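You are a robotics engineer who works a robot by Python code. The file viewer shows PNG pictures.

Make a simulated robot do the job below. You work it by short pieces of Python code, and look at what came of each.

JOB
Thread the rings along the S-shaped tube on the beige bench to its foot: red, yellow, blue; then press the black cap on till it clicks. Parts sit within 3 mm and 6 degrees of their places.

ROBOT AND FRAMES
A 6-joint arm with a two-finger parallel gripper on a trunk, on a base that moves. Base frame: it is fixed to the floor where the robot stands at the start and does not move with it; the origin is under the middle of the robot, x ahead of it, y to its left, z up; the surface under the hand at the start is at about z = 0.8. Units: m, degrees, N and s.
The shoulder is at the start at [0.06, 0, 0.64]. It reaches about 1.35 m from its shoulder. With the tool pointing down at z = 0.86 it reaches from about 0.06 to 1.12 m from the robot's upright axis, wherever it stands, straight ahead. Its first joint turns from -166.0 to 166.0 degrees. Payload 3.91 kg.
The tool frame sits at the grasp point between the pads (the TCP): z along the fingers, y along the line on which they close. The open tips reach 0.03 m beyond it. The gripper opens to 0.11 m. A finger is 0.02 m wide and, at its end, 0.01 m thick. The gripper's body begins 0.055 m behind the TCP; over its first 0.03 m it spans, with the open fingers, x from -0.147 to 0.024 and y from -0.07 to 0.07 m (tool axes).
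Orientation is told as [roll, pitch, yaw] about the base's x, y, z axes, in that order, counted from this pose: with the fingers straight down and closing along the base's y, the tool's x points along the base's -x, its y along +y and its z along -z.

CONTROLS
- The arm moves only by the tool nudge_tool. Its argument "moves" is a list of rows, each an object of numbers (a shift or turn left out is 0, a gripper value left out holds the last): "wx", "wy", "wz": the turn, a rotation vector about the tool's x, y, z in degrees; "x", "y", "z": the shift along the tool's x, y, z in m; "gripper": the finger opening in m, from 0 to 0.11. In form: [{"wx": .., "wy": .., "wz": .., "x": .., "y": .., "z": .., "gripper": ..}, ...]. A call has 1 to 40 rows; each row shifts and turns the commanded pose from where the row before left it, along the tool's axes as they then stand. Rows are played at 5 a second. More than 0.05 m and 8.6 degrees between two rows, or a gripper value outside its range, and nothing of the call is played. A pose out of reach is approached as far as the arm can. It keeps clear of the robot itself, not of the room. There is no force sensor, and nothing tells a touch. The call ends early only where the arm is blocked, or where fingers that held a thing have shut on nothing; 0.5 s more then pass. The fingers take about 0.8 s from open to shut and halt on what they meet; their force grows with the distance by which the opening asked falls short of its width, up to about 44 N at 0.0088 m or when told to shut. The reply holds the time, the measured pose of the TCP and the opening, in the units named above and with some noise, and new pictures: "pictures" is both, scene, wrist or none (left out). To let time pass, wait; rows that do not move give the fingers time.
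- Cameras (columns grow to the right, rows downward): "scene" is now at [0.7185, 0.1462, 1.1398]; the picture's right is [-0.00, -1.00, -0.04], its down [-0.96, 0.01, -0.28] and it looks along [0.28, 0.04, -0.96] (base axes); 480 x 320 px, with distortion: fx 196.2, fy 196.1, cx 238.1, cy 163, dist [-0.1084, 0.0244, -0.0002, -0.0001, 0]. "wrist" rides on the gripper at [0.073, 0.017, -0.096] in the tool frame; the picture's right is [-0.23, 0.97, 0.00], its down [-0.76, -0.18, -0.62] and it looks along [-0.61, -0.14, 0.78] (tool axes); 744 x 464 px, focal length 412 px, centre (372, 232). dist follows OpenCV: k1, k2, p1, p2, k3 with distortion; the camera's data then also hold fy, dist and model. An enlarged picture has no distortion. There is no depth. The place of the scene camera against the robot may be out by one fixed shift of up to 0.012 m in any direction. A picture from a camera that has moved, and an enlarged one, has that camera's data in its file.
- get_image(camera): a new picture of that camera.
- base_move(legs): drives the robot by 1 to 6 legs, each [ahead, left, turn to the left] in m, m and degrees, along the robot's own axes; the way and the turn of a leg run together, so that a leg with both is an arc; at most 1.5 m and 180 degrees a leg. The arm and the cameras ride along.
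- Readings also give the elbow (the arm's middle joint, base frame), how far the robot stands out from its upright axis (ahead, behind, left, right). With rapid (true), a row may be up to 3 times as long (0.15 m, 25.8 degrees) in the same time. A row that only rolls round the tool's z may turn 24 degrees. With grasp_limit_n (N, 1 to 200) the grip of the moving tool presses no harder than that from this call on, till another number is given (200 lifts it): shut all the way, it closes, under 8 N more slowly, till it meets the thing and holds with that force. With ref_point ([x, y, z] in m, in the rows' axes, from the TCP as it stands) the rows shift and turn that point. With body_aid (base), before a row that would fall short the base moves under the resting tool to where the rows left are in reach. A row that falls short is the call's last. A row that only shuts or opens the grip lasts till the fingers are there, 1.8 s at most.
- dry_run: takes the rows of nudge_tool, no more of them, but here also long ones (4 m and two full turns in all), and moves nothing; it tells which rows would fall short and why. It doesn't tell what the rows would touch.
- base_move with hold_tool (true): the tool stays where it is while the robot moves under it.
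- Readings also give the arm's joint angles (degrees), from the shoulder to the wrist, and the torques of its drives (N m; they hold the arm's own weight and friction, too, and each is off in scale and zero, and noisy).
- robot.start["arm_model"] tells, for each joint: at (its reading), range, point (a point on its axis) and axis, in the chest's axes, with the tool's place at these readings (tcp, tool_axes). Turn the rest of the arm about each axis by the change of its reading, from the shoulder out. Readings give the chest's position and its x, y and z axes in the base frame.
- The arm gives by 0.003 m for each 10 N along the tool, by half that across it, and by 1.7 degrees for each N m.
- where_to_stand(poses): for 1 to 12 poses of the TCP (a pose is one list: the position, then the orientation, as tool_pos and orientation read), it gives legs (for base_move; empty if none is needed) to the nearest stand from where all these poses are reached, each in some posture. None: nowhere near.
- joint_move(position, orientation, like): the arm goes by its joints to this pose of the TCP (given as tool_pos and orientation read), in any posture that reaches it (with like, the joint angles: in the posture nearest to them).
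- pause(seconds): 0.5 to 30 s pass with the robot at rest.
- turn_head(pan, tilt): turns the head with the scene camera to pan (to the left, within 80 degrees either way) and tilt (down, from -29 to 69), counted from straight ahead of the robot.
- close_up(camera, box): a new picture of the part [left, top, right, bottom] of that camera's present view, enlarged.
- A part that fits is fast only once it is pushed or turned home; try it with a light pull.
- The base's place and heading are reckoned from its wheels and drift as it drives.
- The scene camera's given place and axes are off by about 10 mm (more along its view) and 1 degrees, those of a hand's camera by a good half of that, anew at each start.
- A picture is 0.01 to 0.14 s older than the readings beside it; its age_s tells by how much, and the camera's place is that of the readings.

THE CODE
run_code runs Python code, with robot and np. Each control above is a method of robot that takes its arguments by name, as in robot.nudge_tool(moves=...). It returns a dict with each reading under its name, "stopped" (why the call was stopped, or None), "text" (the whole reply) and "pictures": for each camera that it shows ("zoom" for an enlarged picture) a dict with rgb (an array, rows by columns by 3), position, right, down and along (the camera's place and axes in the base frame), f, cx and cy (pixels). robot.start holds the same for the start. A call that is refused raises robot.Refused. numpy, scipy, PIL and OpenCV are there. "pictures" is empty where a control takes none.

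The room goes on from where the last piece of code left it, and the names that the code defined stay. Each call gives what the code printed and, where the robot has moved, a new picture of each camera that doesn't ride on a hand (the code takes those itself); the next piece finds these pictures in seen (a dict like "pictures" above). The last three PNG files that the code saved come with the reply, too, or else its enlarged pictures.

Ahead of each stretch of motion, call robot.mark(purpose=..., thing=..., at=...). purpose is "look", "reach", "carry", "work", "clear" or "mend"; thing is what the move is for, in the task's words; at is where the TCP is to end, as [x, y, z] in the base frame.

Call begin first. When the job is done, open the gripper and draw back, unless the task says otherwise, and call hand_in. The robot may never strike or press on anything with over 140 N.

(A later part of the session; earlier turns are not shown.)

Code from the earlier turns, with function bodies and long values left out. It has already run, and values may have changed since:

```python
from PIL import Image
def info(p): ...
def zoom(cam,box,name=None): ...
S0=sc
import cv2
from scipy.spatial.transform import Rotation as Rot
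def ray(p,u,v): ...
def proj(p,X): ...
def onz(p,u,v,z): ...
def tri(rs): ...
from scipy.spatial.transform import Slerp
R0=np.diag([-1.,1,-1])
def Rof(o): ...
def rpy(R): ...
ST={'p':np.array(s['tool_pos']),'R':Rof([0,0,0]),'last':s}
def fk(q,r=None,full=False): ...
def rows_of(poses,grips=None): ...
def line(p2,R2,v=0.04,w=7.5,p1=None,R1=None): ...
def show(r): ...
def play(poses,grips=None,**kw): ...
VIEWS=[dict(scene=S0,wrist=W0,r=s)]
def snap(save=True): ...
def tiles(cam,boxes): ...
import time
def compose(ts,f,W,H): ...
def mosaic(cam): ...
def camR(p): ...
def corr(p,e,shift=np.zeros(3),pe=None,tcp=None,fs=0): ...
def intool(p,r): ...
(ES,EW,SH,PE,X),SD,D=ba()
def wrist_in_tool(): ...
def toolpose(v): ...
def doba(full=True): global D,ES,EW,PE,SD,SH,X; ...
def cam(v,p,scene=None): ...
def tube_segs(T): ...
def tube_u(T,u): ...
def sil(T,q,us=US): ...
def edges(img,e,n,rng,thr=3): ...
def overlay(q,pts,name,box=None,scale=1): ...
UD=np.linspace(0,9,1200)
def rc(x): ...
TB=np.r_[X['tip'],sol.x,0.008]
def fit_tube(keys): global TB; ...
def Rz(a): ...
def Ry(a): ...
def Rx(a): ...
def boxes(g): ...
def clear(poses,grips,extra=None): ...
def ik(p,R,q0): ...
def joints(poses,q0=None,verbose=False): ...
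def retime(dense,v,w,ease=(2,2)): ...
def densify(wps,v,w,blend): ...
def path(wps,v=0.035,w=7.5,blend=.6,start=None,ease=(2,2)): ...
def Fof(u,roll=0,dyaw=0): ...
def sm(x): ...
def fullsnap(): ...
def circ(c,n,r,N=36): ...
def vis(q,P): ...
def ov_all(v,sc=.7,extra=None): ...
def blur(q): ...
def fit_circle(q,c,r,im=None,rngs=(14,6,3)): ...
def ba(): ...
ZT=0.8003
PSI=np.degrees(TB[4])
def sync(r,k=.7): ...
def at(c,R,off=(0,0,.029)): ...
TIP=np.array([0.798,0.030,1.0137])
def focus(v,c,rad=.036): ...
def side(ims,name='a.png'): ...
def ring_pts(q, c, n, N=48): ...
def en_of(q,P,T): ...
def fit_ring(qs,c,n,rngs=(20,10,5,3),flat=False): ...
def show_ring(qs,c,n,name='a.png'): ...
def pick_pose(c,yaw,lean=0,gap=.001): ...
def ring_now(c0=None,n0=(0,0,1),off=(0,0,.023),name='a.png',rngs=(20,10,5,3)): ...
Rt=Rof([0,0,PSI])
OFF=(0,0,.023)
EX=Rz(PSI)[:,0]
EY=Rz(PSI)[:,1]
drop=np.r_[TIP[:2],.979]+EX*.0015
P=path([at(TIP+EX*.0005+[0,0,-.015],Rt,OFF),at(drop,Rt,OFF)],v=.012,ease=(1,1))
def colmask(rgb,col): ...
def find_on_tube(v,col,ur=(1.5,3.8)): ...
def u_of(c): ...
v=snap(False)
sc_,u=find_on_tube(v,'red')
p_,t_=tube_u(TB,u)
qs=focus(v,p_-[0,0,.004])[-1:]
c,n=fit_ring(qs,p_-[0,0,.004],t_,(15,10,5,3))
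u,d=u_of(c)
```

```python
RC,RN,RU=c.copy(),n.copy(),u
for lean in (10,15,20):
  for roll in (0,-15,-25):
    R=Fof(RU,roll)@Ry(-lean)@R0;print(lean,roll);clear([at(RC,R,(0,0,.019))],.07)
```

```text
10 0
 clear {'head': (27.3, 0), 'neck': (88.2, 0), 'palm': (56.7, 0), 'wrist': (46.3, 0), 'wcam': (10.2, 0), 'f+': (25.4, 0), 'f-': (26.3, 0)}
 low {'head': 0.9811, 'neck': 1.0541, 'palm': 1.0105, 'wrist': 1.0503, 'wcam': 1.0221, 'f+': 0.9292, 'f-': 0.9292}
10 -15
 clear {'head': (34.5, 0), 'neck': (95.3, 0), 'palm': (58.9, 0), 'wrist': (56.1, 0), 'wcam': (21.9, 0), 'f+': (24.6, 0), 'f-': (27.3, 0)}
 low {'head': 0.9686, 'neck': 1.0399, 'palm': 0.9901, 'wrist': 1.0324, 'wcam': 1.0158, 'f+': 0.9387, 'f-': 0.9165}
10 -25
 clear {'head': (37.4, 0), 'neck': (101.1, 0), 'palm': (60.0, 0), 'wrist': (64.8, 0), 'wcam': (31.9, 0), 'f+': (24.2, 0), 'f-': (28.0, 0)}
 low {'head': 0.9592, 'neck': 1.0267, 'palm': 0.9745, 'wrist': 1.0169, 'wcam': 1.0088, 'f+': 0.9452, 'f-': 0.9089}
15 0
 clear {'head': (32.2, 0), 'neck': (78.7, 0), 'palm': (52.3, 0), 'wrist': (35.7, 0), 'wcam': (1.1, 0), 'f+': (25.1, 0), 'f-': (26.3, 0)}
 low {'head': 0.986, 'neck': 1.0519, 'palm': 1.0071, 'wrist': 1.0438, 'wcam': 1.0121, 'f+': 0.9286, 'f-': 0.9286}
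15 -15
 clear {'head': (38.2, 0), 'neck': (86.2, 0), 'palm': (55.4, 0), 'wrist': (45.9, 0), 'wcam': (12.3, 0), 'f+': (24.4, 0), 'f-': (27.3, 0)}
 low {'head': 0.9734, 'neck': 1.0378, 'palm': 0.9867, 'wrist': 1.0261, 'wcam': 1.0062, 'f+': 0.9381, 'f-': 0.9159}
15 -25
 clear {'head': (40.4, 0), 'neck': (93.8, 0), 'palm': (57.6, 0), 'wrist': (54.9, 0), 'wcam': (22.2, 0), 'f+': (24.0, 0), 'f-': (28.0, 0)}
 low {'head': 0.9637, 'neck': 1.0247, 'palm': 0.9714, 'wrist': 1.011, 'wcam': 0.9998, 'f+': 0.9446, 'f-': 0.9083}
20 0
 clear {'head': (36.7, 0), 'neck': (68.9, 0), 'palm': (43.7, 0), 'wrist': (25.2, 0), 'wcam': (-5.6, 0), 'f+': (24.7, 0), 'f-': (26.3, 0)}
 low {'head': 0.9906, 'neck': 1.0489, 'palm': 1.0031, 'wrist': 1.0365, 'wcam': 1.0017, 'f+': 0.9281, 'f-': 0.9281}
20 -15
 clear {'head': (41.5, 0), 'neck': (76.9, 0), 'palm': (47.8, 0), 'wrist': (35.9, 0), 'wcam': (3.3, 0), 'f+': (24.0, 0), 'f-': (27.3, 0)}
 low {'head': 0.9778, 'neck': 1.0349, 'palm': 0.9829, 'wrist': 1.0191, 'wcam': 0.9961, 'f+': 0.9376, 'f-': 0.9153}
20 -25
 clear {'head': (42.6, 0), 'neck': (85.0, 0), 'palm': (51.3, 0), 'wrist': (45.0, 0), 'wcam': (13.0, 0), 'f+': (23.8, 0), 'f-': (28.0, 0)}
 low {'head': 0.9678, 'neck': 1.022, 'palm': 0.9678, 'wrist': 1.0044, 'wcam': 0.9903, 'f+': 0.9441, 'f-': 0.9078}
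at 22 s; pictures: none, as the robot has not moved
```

```python
LEAN=15;GOFF=np.array([0,0,.019])
SEG=np.r_[0,np.cumsum(tube_segs(TB))];s_of=lambda u:np.interp(u,np.arange(10),SEG);u_s=lambda s_:np.interp(s_,SEG,np.arange(10))
def regrip_path(c,u,roll):
    R=Fof(u,roll)@Ry(-LEAN)@R0;g=at(c,R,GOFF)
    Rm=Slerp([0,1],Rot.from_matrix([ST['R'],R]))(.25).as_matrix()
    return path([(ST['p']+EX*.04+[0,0,.002],Rm),(g[0]-R[:,2]*.034,R),g],v=[.02,.02,.014],blend=.6)
def carry_dense(u0,roll0,off,zend,d0=np.zeros(3),rollend=88):
    out=[];us=[];s0=s_of(u0);s1=SEG[9]-(zend-.81)
    for s_ in np.linspace(s0,s1,900):
        u=u_s(s_);x=(s_-s_of(5.75))/(SEG[8]+.005-s_of(5.75))
        roll=roll0*(1-sm((s_-s0-.015)/.09))+rollend*sm(x)
        dy=-11*sm((u-3.3)/.7)*sm((5.7-u)/.7)
        R=Fof(u,roll,dy)@Ry(-LEAN)@R0
        out.append(at(tube_u(TB,u)[0]+d0*(1-sm((s_-s0)/.006)),R,off));us.append(u)
    return out,np.array(us)
G=regrip_path(RC,RU,-22);print(len(G));clear(G,.07);Q=joints(G)
dn,us=carry_dense(RU,-22,GOFF,.885,RC-tube_u(TB,RU)[0]);k=np.searchsorted(us,5.0)
A=retime(dn[:k+1],.012,7);B=retime(dn[k:],.012,7.5);print(len(A),len(B))
clear(A,.052);Q=joints(A,Q[-1]);clear(B,.052);Q=joints(B,Q[-1],True)
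d=robot.dry_run(moves=rows_of(G[-1:]+A[1::2]+B[1::2]));print(d['text'])
```

```text
10
 clear {'head': (29.8, 0), 'neck': (83.5, 0), 'palm': (43.2, 0), 'wrist': (52.1, 9), 'wcam': (19.0, 9), 'f+': (24.1, 7), 'f-': (26.4, 0)}
 low {'head': 0.9667, 'neck': 1.0289, 'palm': 0.9761, 'wrist': 1.0158, 'wcam': 1.0019, 'f+': 0.9427, 'f-': 0.9105}
 qmin [ -2.  15.   0.  69.   1.  84. -34.] qmax [ 4. 25.  0. 80. 27. 86. -8.] maxstep [1. 2. 0. 2. 5. 1. 6.] err 0.0
27 45
 clear {'head': (36.2, 26), 'neck': (94.6, 0), 'palm': (54.4, 26), 'wrist': (55.4, 0), 'wcam': (22.6, 0), 'f+': (12.7, 19), 'f-': (15.4, 26)}
 low {'head': 0.9681, 'neck': 1.0304, 'palm': 0.9776, 'wrist': 1.0172, 'wcam': 1.0034, 'f+': 0.9326, 'f-': 0.9153}
 qmin [ -11.   25.    0.   55.    3.   85. -167.] qmax [  3.  34.   0.  70.  27. 103. -36.] maxstep [1. 2. 0. 3. 2. 4. 7.] err 0.0
 clear {'head': (36.2, 44), 'neck': (84.3, 3), 'palm': (40.1, 4), 'wrist': (50.0, 6), 'wcam': (20.1, 7), 'f+': (14.2, 36), 'f-': (12.7, 3)}
 low {'head': 0.8026, 'neck': 0.8025, 'palm': 0.881, 'wrist': 0.8675, 'wcam': 0.9469, 'f+': 0.8725, 'f-': 0.8725}
 qmin [ -32.   11.    0.   66.  -68.   64. -165.] qmax [-10.  40.   0.  89.  15. 109.  24.] maxstep [ 2.  2.  0.  2.  7.  4. 10.] err 0.0
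[[ -11.   24.    0.   70.    4.  100. -165.]
 [ -10.   24.    0.   71.    5.   99. -160.]
 [ -10.   22.    0.   73.    7.   98. -153.]
 [ -10.   21.    0.   75.    8.   96. -146.]
 [ -10.   20.    0.   77.   10.   94. -139.]
 [ -10.   19.    0.   79.   11.   93. -132.]
 [ -10.   17.    0.   80.   12.   90. -124.]
 [ -10.   16.    0.   82.   13.   88. -117.]
 [ -10.   15.    0.   84.   14.   86. -110.]
 [ -11.   14.    0.   85.   15.   84. -102.]
 [ -11.   13.    0.   86.   15.   81.  -94.]
 [ -12.   12.    0.   87.   15.   79.  -87.]
 [ -13.   12.    0.   88.   15.   77.  -79.]
 [ -14.   11.    0.   89.   14.   75.  -71.]
 [ -15.   11.    0.   89.   13.   73.  -62.]
 [ -16.   11.    0.   89.   12.   71.  -54.]
 [ -16.   11.    0.   89.   11.   69.  -45.]
 [ -17.   11.    0.   89.    9.   68.  -37.]
 [ -18.   11.    0.   89.    6.   66.  -27.]
 [ -20.   11.    0.   88.    2.   65.  -18.]
 [ -21.   12.    0.   88.   -4.   64.   -8.]
 [ -23.   13.    0.   87.   -9.   65.    1.]
 [ -24.   14.    0.   86.  -15.   67.   10.]
 [ -26.   16.    0.   84.  -21.   71.   18.]
 [ -27.   18.    0.   82.  -28.   74.   21.]
 [ -29.   20.    0.   81.  -35.   77.   23.]
 [ -30.   21.    0.   79.  -41.   80.   24.]
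 [ -31.   23.    0.   79.  -48.   83.   24.]
 [ -32.   25.    0.   78.  -55.   86.   24.]
 [ -32.   27.    0.   76.  -57.   90.   20.]
 [ -32.   29.    0.   74.  -58.   94.   13.]
 [ -32.   31.    0.   72.  -59.   97.    6.]
 [ -32.   33.    0.   70.  -61.  100.   -1.]
 [ -32.   34.    0.   69.  -62.  102.   -8.]
 [ -32.   35.    0.   68.  -64.  104.  -15.]
 [ -32.   36.    0.   67.  -65.  105.  -22.]
 [ -32.   37.    0.   67.  -66.  106.  -30.]
 [ -32.   37.    0.   67.  -67.  106.  -37.]
 [ -32.   38.    0.   67.  -68.  107.  -44.]
 [ -32.   39.    0.   66.  -68.  107.  -51.]
 [ -32.   39.    0.   66.  -68.  108.  -58.]
 [ -32.   40.    0.   66.  -68.  109.  -66.]
 [ -32.   40.    0.   66.  -68.  108.  -67.]
 [ -32.   40.    0.   67.  -67.  108.  -66.]
 [ -32.   40.    0.   67.  -67.  108.  -66.]]
would fall short: row 13 (row 13: the arm would meet the robot's body; short by 0.022 m and 5.0 degrees; another posture of the arm reaches the last pose; with body_aid the robot looks for a place from which the rows are in reach)
at 22 s; pictures: scene
```

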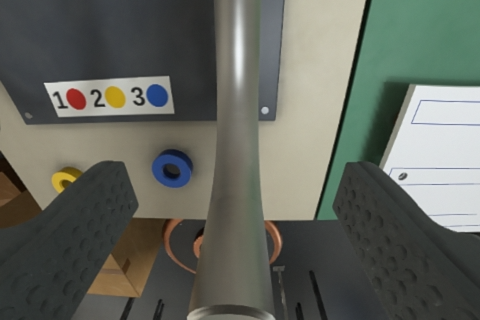

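```python
for LEAN in (12,10,8,5,0):
    G=regrip_path(RC,RU,-10)
    dn,us=carry_dense(RU,-10,GOFF,.895,RC-tube_u(TB,RU)[0]);k=np.searchsorted(us,5.0)
    A=retime(dn[:k+1],.012,7);B=retime(dn[k:],.012,7.5)
    d=robot.dry_run(moves=rows_of(G[-1:]+A[1::2]+B[1::2]));print(LEAN,d['text']);joints(A)
print({k:v_ for k,v_ in d.items() if k!='pictures'})
```

```text
12 every row is in reach
 qmin [ -11.   23.    0.   59.    3.   80. -167.] qmax [  0.  31.   0.  71.  16.  99. -35.] maxstep [1. 1. 0. 2. 1. 2. 7.] err 0.0
10 every row is in reach
 qmin [ -11.   23.    0.   59.    2.   82. -167.] qmax [ -0.  31.   0.  72.  14.  97. -34.] maxstep [1. 1. 0. 2. 1. 2. 7.] err 0.0
8 every row is in reach
 qmin [ -11.   22.    0.   58.    2.   85. -167.] qmax [ -0.  32.   0.  73.  13.  95. -33.] maxstep [1. 1. 0. 2. 1. 2. 7.] err 0.0
5 every row is in reach
 qmin [ -11.   21.    0.   58.    1.   88. -167.] qmax [ -1.  32.   0.  75.  11.  95. -33.] maxstep [1. 1. 0. 2. 1. 2. 7.] err 0.0
0 would fall short: row 31, 32, 33 (row 31: joint 5 at its end (1 is at the shoulder); short by 0.003 m and 4.0 degrees; another posture of the arm reaches the last pose; with body_aid the robot looks for a place from which the rows are in reach)
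 qmin [ -12.   19.    0.   56.   -0.   83. -167.] qmax [ -2.  33.   0.  78.   8.  98. -32.] maxstep [1. 1. 0. 2. 1. 2. 7.] err 0.0
{'stopped': None, 'text': 'would fall short: row 31, 32, 33 (row 31: joint 5 at its end (1 is at the shoulder); short by 0.003 m and 4.0 degrees; another posture of the arm reaches the last pose; with body_aid the robot looks for a place from which the rows are in reach)', 'would fall short': 'row 31, 32, 33 (row 31: joint 5 at its end (1 is at the shoulder); short by 0.003 m and 4.0 degrees; another posture of the arm reaches the last pose; with body_aid the robot looks for a place from which the rows are in reach)'}
at 22 s; pictures: scene
```

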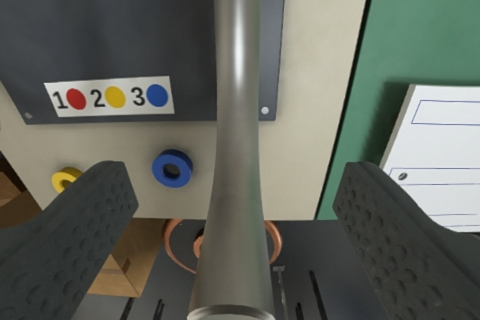

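```python
LEAN=10
G=regrip_path(RC,RU,-12);print(len(G));clear(G,.07)
robot.mark(purpose='reach',thing='red ring',at=G[-1][0].tolist())
r=play(G)
c,n,ct,nt=ring_now(RC,RN);print(u_of(c))
```

```text
10
 clear {'head': (29.8, 0), 'neck': (83.5, 0), 'palm': (43.2, 0), 'wrist': (53.9, 9), 'wcam': (19.2, 9), 'f+': (24.7, 7), 'f-': (26.6, 0)}
 low {'head': 0.9713, 'neck': 1.0433, 'palm': 0.9945, 'wrist': 1.0365, 'wcam': 1.0175, 'f+': 0.9368, 'f-': 0.9189}
t 24.8 stopped None pos [0.9088, 0.0483, 0.9611] ori [12.1, -9.9, 29.1] grip 0.0703
   err mm [1.2 0.5 1. ] deg [-0.01 -0.14 -0.07] q [0.4, 24.0, 0.0, 70.8, 15.5, 82.6, -32.3] tau [0.95, -56.76, 0.09, -20.59, 0.46, -0.07, 0.02]
 ring [0.91   0.0539 0.9417] [0.7023 0.7116 0.0203] pts 152 med 0.78
 in tool [-0.0006  0.0005  0.0197] [-0.9487  0.243   0.2022] tool err [1.2 0.2 0.4]
(np.float64(3.1301084236864054), array([ 0.0005,  0.0008, -0.0041]))
at 25 s; pictures: scene, a.png
```

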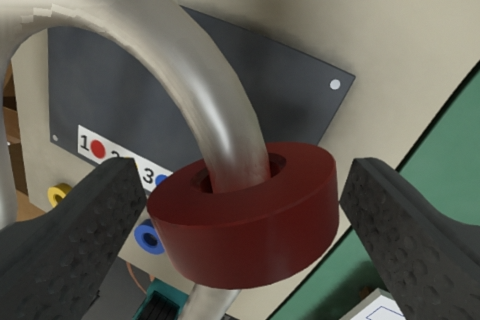

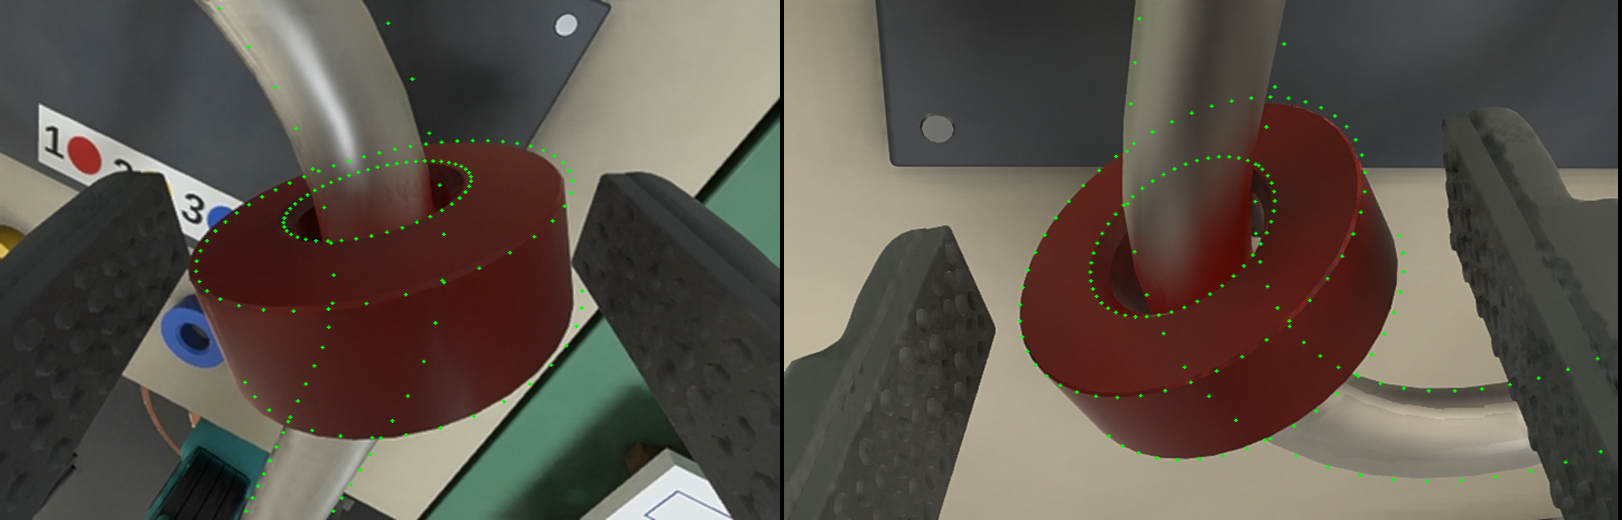

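```python
for i in range(4):
    c,n,ct,nt=ring_now(c,n,rngs=(30,20,10,5,3));print(np.degrees(np.arctan2(n[1],n[0])),robot.get_image(camera='wrist')['text']);time.sleep(.3)
```

```text
ring [0.91   0.0539 0.9417] [0.7014 0.7125 0.0194] pts 156 med 0.71
 in tool [-0.0006  0.0005  0.0197] [-0.9482  0.244   0.2033] tool err [1.2 0.2 0.4]
45.452226241600734 taken
 ring [0.91   0.054  0.9417] [0.7024 0.7115 0.0212] pts 157 med 0.77
 in tool [-0.0006  0.0005  0.0197] [-0.9489  0.243   0.2013] tool err [1.2 0.2 0.4]
45.36948556065032 taken
 ring [0.9099 0.0539 0.9418] [0.7009 0.713  0.0197] pts 152 med 0.68
 in tool [-0.0005  0.0005  0.0197] [-0.9481  0.2447  0.203 ] tool err [1.2 0.2 0.4]
45.488927639662364 taken
 ring [0.91   0.054  0.9417] [0.7014 0.7125 0.0198] pts 154 med 0.71
 in tool [-0.0006  0.0005  0.0197] [-0.9483  0.2441  0.2029] tool err [1.2 0.2 0.4]
45.450516747441746 taken
at 25 s; pictures: a.png
```

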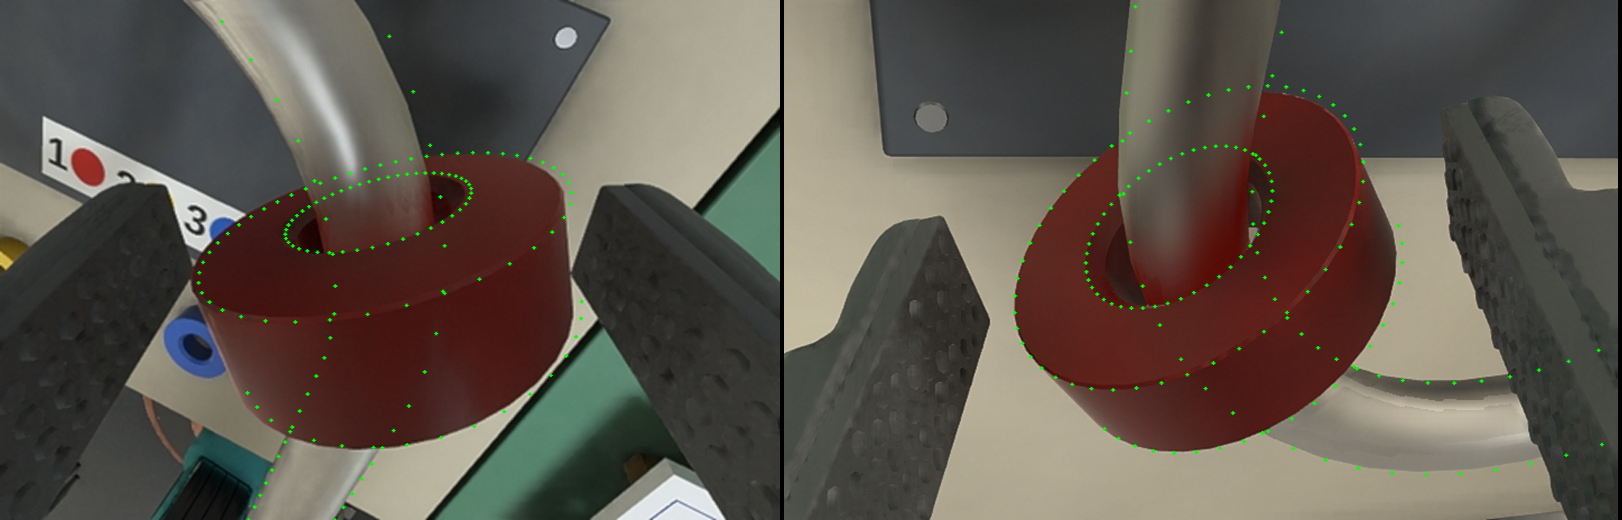

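```python
def square_pose(c,n,ct,roll):
    R=Rz(np.degrees(np.arctan2(n[1],n[0])))@Rx(-roll)@Ry(-LEAN)@R0
    return at(ST['p']+ST['R']@ct,R,GOFF)
g=square_pose(c,n,ct,-10)
P=path([g],v=.01,w=7.5,ease=(0,1));clear(P,.065)
r=play(P+[g],[None]*(len(P)-1)+[.062,.045])
c,n,ct,nt=ring_now(c,n);print(u_of(c))
```

```text
clear {'head': (29.2, 2), 'neck': (90.0, 2), 'palm': (50.9, 2), 'wrist': (52.3, 1), 'wcam': (20.3, 0), 'f+': (17.3, 2), 'f-': (22.4, 2)}
 low {'head': 0.9719, 'neck': 1.044, 'palm': 0.9954, 'wrist': 1.0373, 'wcam': 1.0176, 'f+': 0.9346, 'f-': 0.9199}
t 26.6 stopped None pos [0.908, 0.0497, 0.9618] ori [10.0, -9.8, 43.8] grip 0.0497
   err mm [-0.6  0.6  2. ] deg [-0.14 -0.07  0.08] q [0.0, 25.1, 0.0, 69.0, 14.0, 85.8, -45.6] tau [0.89, -57.58, 0.13, -21.0, 0.55, 0.08, 0.05]
 ring [0.909  0.0535 0.9432] [0.6968 0.716  0.0434] pts 146 med 0.83
 in tool [-0.0001  0.0003  0.0187] [-0.9912  0.0117  0.1318] tool err [ 0.6 -0.5  1.5]
(np.float64(3.1301084236864054), array([-0.0005,  0.0009, -0.0027]))
at 27 s; pictures: scene, a.png
```

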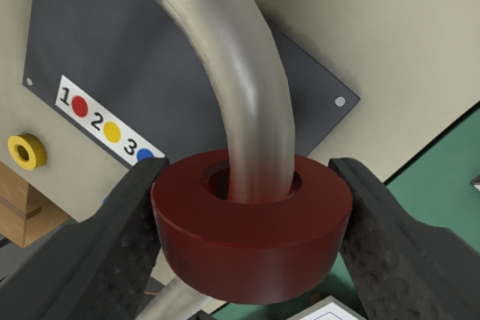

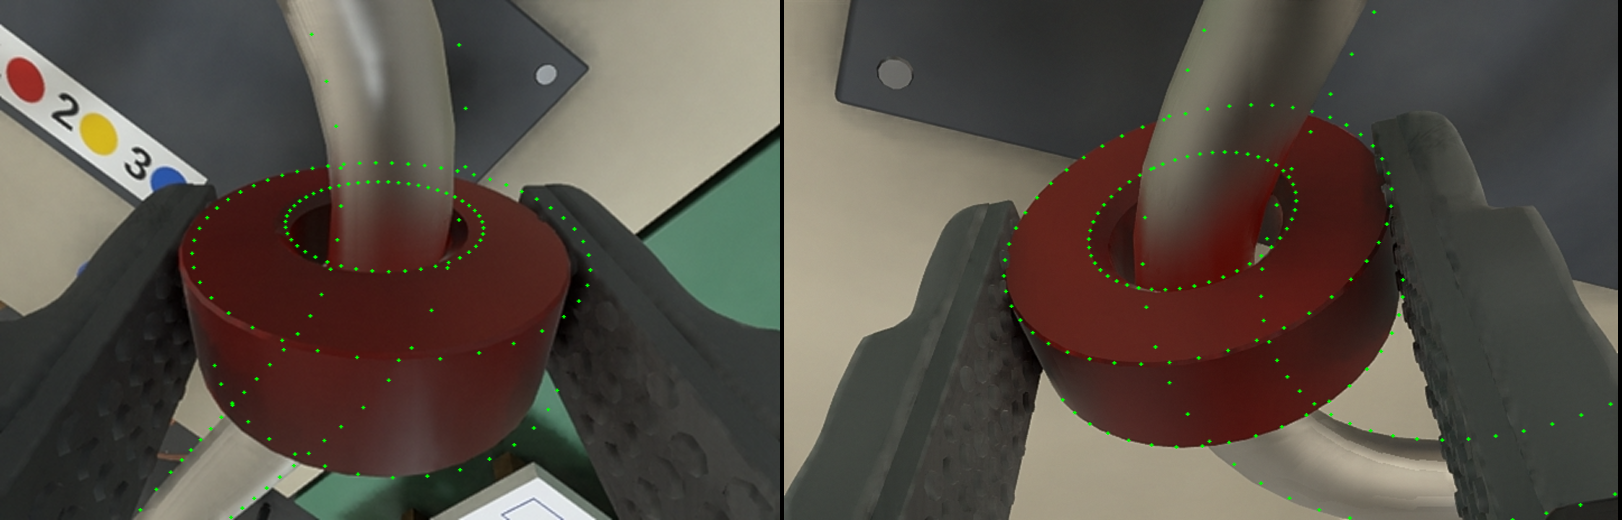

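```python
def ring_now(c0=None,n0=(0,0,1),off=(0,0,.023),name='a.png',rngs=(20,10,5,3),nt=None):
    v=snap(False);tp,tR=toolpose(v);c0=tp+tR@np.array(off) if c0 is None else c0
    if nt is not None: n0=tR@nt
    qs=focus(v,c0);c,n=fit_ring(qs[-1:],c0,n0,rngs);show_ring(qs,c,n,name);v['qs']=qs
    print(' in tool',tR.T@(c-tp),tR.T@n,'tool err',np.round((tp-ST['p'])*1e3,1))
    return c,n,tR.T@(c-tp),tR.T@n
NT=np.array([-np.cos(np.radians(LEAN)),0,np.sin(np.radians(LEAN))])
c,n,ct,nt=ring_now(off=GOFF,nt=NT);print(u_of(c))
def carry_dense(off,zend,rollend=92,lean=10):
    cc=ST['p']+ST['R']@off;u0=u_of(cc)[0];d0=cc-tube_u(TB,u0)[0]
    dy0,_,r0=Rot.from_matrix(Fof(u0).T@ST['R']@R0@Ry(lean)).as_euler('ZYX',degrees=True);roll0=-r0
    out=[];us=[];s0=s_of(u0);s1=SEG[9]-(zend-.81)
    for s_ in np.linspace(s0,s1,900):
        u=u_s(s_);x=(s_-s_of(5.75))/(SEG[8]-.005-s_of(5.75))
        roll=roll0*(1-sm((s_-s0-.015)/.09))+rollend*sm(x)
        dy=-12*sm((u-3.3)/.7)*sm((5.7-u)/.7)+dy0*(1-sm((s_-s0)/.025))
        R=Fof(u,roll,dy)@Ry(-lean)@R0
        out.append(at(tube_u(TB,u)[0]+d0*(1-sm((s_-s0)/.006)),R,off));us.append(u)
    return out,np.array(us)
OFF2=np.array([ct[0],0,ct[2]])
dn,us=carry_dense(OFF2,.900);k=np.searchsorted(us,5.25)
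A=retime(dn[:k+1],.012,7);B=retime(dn[k:],.012,7.6);print(len(A),len(B))
clear(A,.052);Q=joints(A);clear(B,.052);Q=joints(B,Q[-1])
print(robot.dry_run(moves=rows_of(A))['text']);print(robot.dry_run(moves=rows_of(A[1::2]+B[1::2]))['text'])
```

```text
ring [0.91   0.0541 0.9422] [0.7114 0.7023 0.0264] pts 93 med 0.27
 in tool [-0.001  -0.0001  0.0198] [-0.9894 -0.011   0.1448] tool err [ 0.6 -0.5  1.5]
(np.float64(3.1301084236864054), array([ 0.0006,  0.0009, -0.0036]))
32 39
 clear {'head': (31.3, 0), 'neck': (87.7, 27), 'palm': (42.1, 27), 'wrist': (56.0, 0), 'wcam': (28.4, 0), 'f+': (12.0, 0), 'f-': (12.0, 27)}
 low {'head': 0.9746, 'neck': 1.047, 'palm': 0.9989, 'wrist': 1.0407, 'wcam': 1.02, 'f+': 0.9339, 'f-': 0.9237}
 qmin [ -11.   17.    0.   59.    2.   87. -166.] qmax [ -0.  31.   0.  81.  14.  97. -47.] maxstep [1. 1. 0. 2. 1. 2. 7.] err 0.0
 clear {'head': (31.5, 34), 'neck': (104.1, 0), 'palm': (59.0, 37), 'wrist': (59.2, 0), 'wcam': (29.6, 1), 'f+': (14.0, 36), 'f-': (13.2, 0)}
 low {'head': 0.8057, 'neck': 0.8067, 'palm': 0.8822, 'wrist': 0.8726, 'wcam': 0.9371, 'f+': 0.8894, 'f-': 0.8894}
 qmin [ -33.   12.    0.   69.  -75.   70. -123.] qmax [-11.  39.   0.  87.  10. 107.  24.] maxstep [2. 2. 0. 2. 7. 4. 9.] err 0.0
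every row is in reach
every row is in reach
at 27 s; pictures: scene, a.png
```

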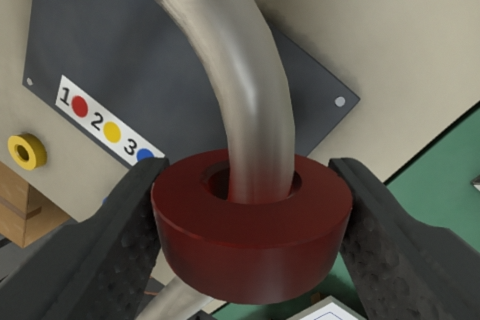

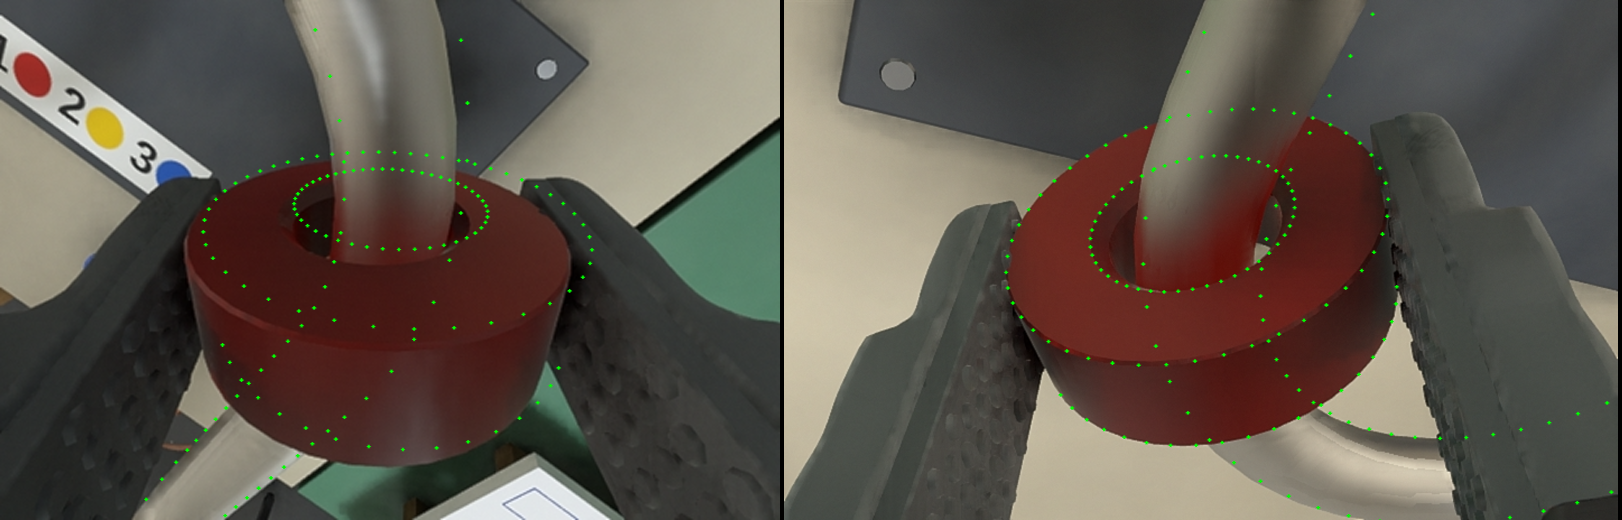

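```python
ST['p']=ST['p']+np.array([.0003,.0003,.0007])
robot.mark(purpose='carry',thing='red ring',at=B[-1][0].tolist())
r=play(A);print(r['stands out'])
c,n,ct,nt=ring_now(off=OFF2,nt=NT);print(u_of(c))
```

```text
t 34.3 stopped None pos [0.7843, 0.1661, 0.9654] ori [-0.1, -9.9, 135.6] grip 0.0497
   err mm [-2.8  1.9  0.2] deg [ 0.   -0.14  0.02] q [-10.6, 16.2, 0.0, 81.3, 8.1, 88.0, -125.7] tau [1.4, -47.95, -0.08, -20.48, 0.5, 0.27, -0.01]
[0.86, 0.305, 0.305, 0.305]
 ring [0.7837 0.1676 0.9474] [-0.7077  0.7061  0.0247] pts 95 med 0.26
 in tool [-0.001  -0.0001  0.0198] [-0.9892 -0.0096  0.1464] tool err [-0.4  0.3  1.5]
(np.float64(5.254378648874061), array([-0.0003, -0.0001,  0.0016]))
at 34 s; pictures: scene, a.png
```

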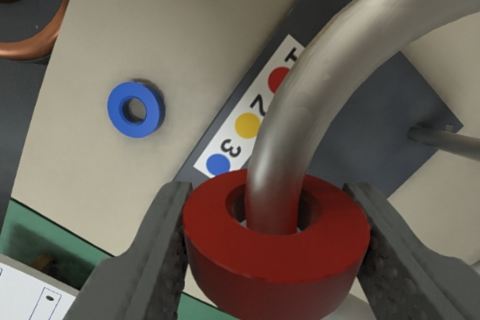

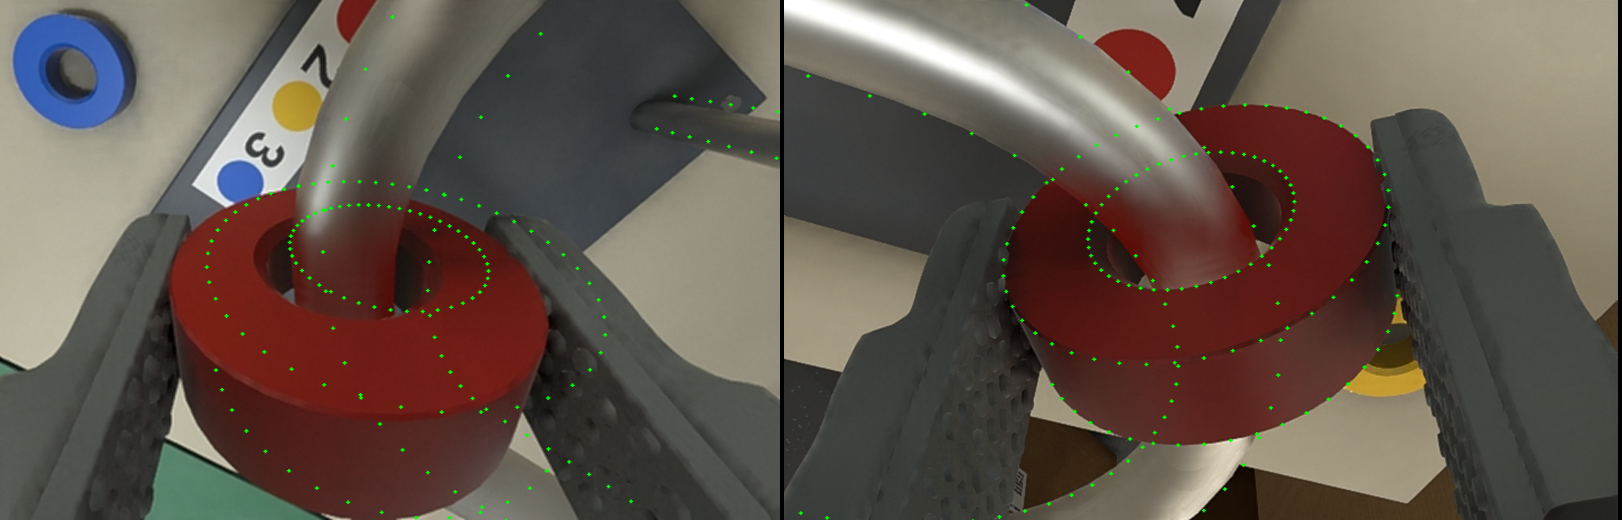

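```python
# scene camera fixed against the tool (head stays put)
def rel(i):
    a,b=D[i,'sm'][0],D[i,'wm'][0];Rb=camR(b);return Rb.T@(a['position']-b['position']),Rb.T@camR(a)
SREL=rel(3)
def cam(v,p,scene=None):
    if isinstance(p,str): scene=p in('sm','scene');p=v[p]
    w_=corr(v['wrist'],EW);R=camR(w_);pos=w_['position']
    if scene: pos=pos+R@SREL[0];R=R@SREL[1]
    q=dict(p);q.update(position=pos,right=R[:,0],down=R[:,1],along=R[:,2]);return q
q1=D[1,'sm'][0];qw0=D[0,'wm'][0]
print('box',tri([ray(corr(S0,ES,SH[:3]),30,246),ray(D[2,'sm'][0],313,670)]))
CAP=onz(q1,374,708,ZT);print(CAP)
ims=[]
for q,b in((q1,[280,650,430,760]),(qw0,[1600,750,1750,860])):
    ims.append(overlay(q,np.r_[proj(q,circ(CAP,[0,0,1],.015)),proj(q,circ(CAP+[0,0,.025],[0,0,1],.015))],None,b,5))
side(ims)
```

```text
box (array([0.5256, 1.2759, 0.215 ]), [np.float64(0.0020862838344134697), np.float64(0.002086283834413433)])
[0.9863 0.3674 0.8003]
at 34 s; pictures: a.png
```

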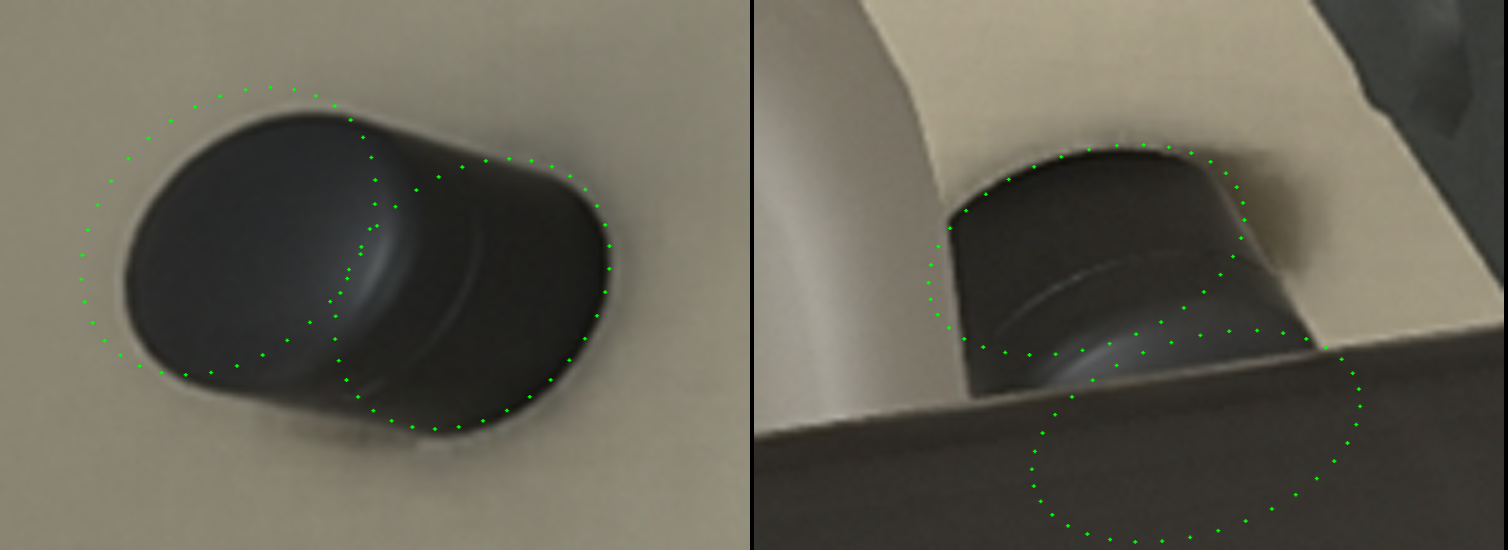

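```python
def clear_pts(poses,g,P,label=''):
    out={}
    for i,(p,R) in enumerate(poses):
        L=(P-p)@R
        for n,(c,A,h) in boxes(g).items():
            d=np.abs((L-c)@A)-h;sd=(np.linalg.norm(np.maximum(d,0),axis=1)+np.minimum(d.max(1),0)).min()
            if n not in out or sd*1e3<out[n][0]: out[n]=(round(float(sd*1e3),1),i)
    print(' ',label,{k:v_ for k,v_ in out.items() if v_[0]<60})
CAPP=np.r_[circ(CAP+[0,0,.023],[0,0,1],.015),circ(CAP+[0,0,.01],[0,0,1],.015)]
TABP=np.array([np.array([.5451,.3526,ZT])+EX*a-EY*b for a in np.arange(0,.6,.006) for b in np.arange(-.003,.48,.006)])
PLP=np.array([np.array([.9304,.3334,.811])-EX*a-EY*b for a in np.arange(0,.21,.006) for b in np.arange(-.002,.32,.006)])
def clear_all(P,g):
    clear(P,g);clear_pts(P,g,CAPP,'cap');clear_pts(P,g,np.r_[TABP,PLP],'bench')
clear_all(B,.052)
```

```text
clear {'head': (31.5, 34), 'neck': (104.1, 0), 'palm': (59.0, 37), 'wrist': (59.2, 0), 'wcam': (29.6, 1), 'f+': (14.0, 36), 'f-': (13.2, 0)}
 low {'head': 0.8057, 'neck': 0.8067, 'palm': 0.8822, 'wrist': 0.8726, 'wcam': 0.9371, 'f+': 0.8894, 'f-': 0.8894}
  cap {'head': (44.6, 36)}
  bench {'head': (12.4, 38), 'neck': (11.6, 38)}
at 34 s; pictures: none, as the robot has not moved
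```

```python
r=play(B);print(r['stands out'])
c,n,ct,nt=ring_now(off=OFF2,nt=NT);print(u_of(c),c-tube_u(TB,9)[0])
v=VIEWS[-1];q=cam(v,'wrist');overlay(q,sil(TB,q)[0],'b.png',None,1.5);
```

```text
t 42.6 stopped None pos [0.894, 0.3099, 0.9036] ori [-0.5, 80.1, 100.8] grip 0.0497
   err mm [-1.   1.5 -0.8] deg [-0.08 -0.1   0.1 ] q [-32.6, 38.2, 0.0, 70.5, -73.1, 106.4, -66.6] tau [1.03, -69.27, 0.03, -19.45, -1.03, 0.69, 0.03]
[0.938, 0.304, 0.569, 0.305]
 ring [0.8984 0.2888 0.9005] [ 0.0073  0.0265 -0.9996] pts 94 med 0.25
 in tool [-0.0009 -0.0001  0.0199] [-0.9889 -0.0114  0.1482] tool err [-0.5 -0.6  0.4]
(np.float64(8.054211843202669), array([-0.0001, -0.0006, -0.0004])) [-0.0003 -0.0006  0.0905]
at 43 s; pictures: scene, a.png, b.png
```

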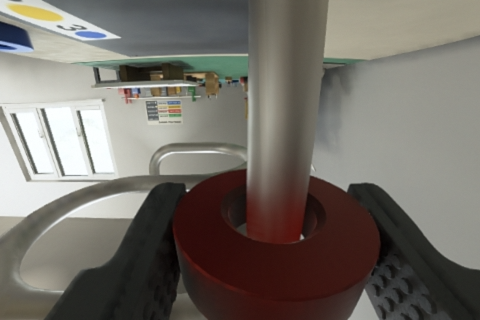

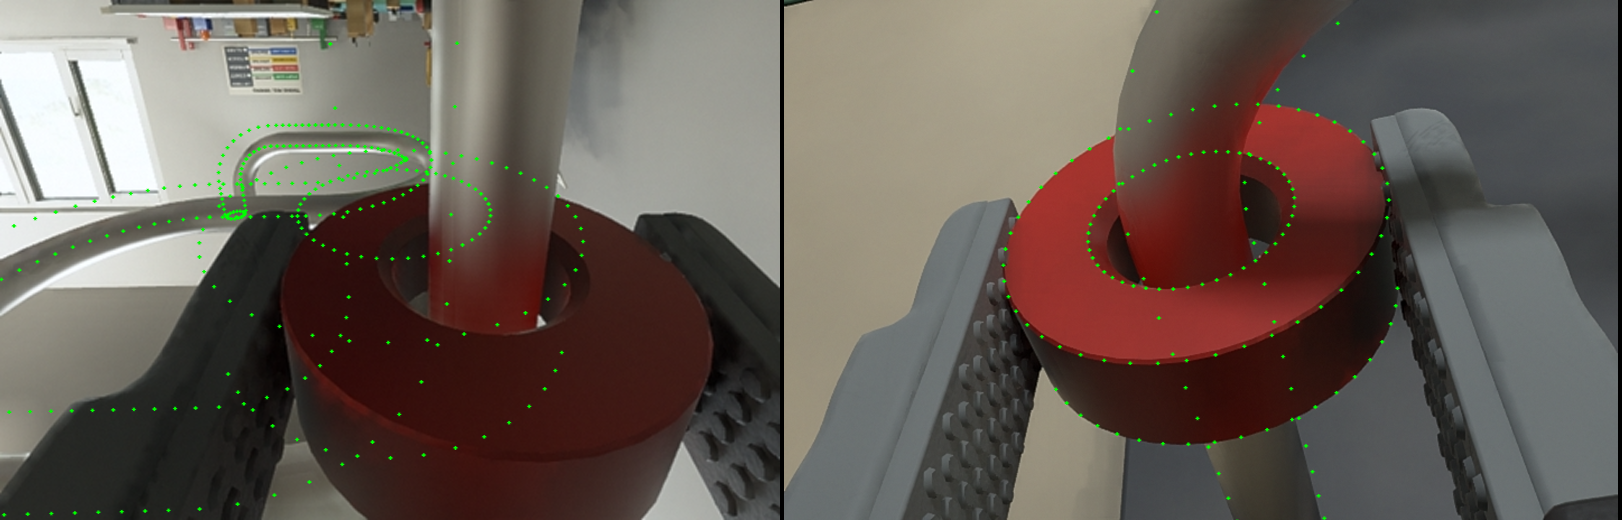

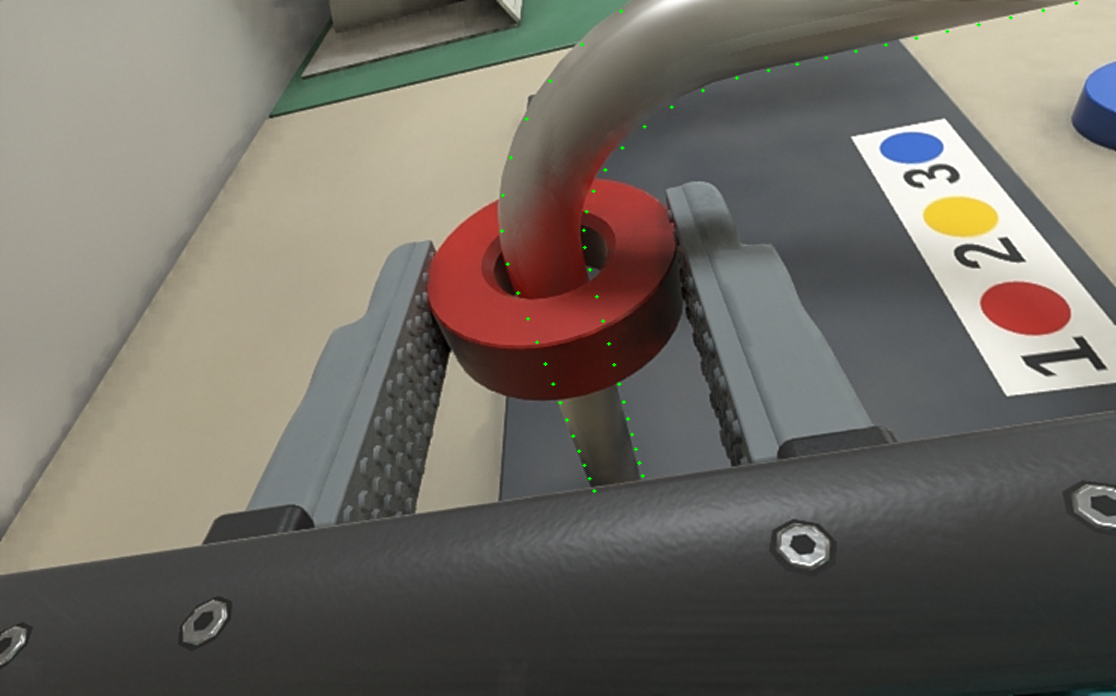

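```python
def cam(v,p,scene=None):
    if isinstance(p,str): scene=p in('sm','scene');p=v[p]
    return corr(p,ES,SH[:3]+toolpose(v)[1]@SH[3:6]) if scene else corr(p,EW)
robot.mark(purpose='clear',thing='red ring',at=[.87,.35,.96])
r=play([(ST['p'],ST['R'])],[.072]);time.sleep(.5)
v=fullsnap();IPOST=len(VIEWS)-1;print(IPOST)
Image.fromarray(v['sm']['rgb']).save('a.png');Image.fromarray(v['wrist']['rgb']).save('w.png')
```

```text
t 43.2 stopped None pos [0.8948, 0.3099, 0.9054] ori [-0.3, 80.1, 101.1] grip 0.0718
   err mm [-0.2  1.5  1. ] deg [-0.09 -0.07  0.21] q [-32.7, 38.2, 0.0, 70.4, -73.1, 106.5, -66.7] tau [1.49, -67.58, 0.04, -19.14, -0.89, 0.59, 0.06]
24
at 43 s; pictures: scene, w.png
```

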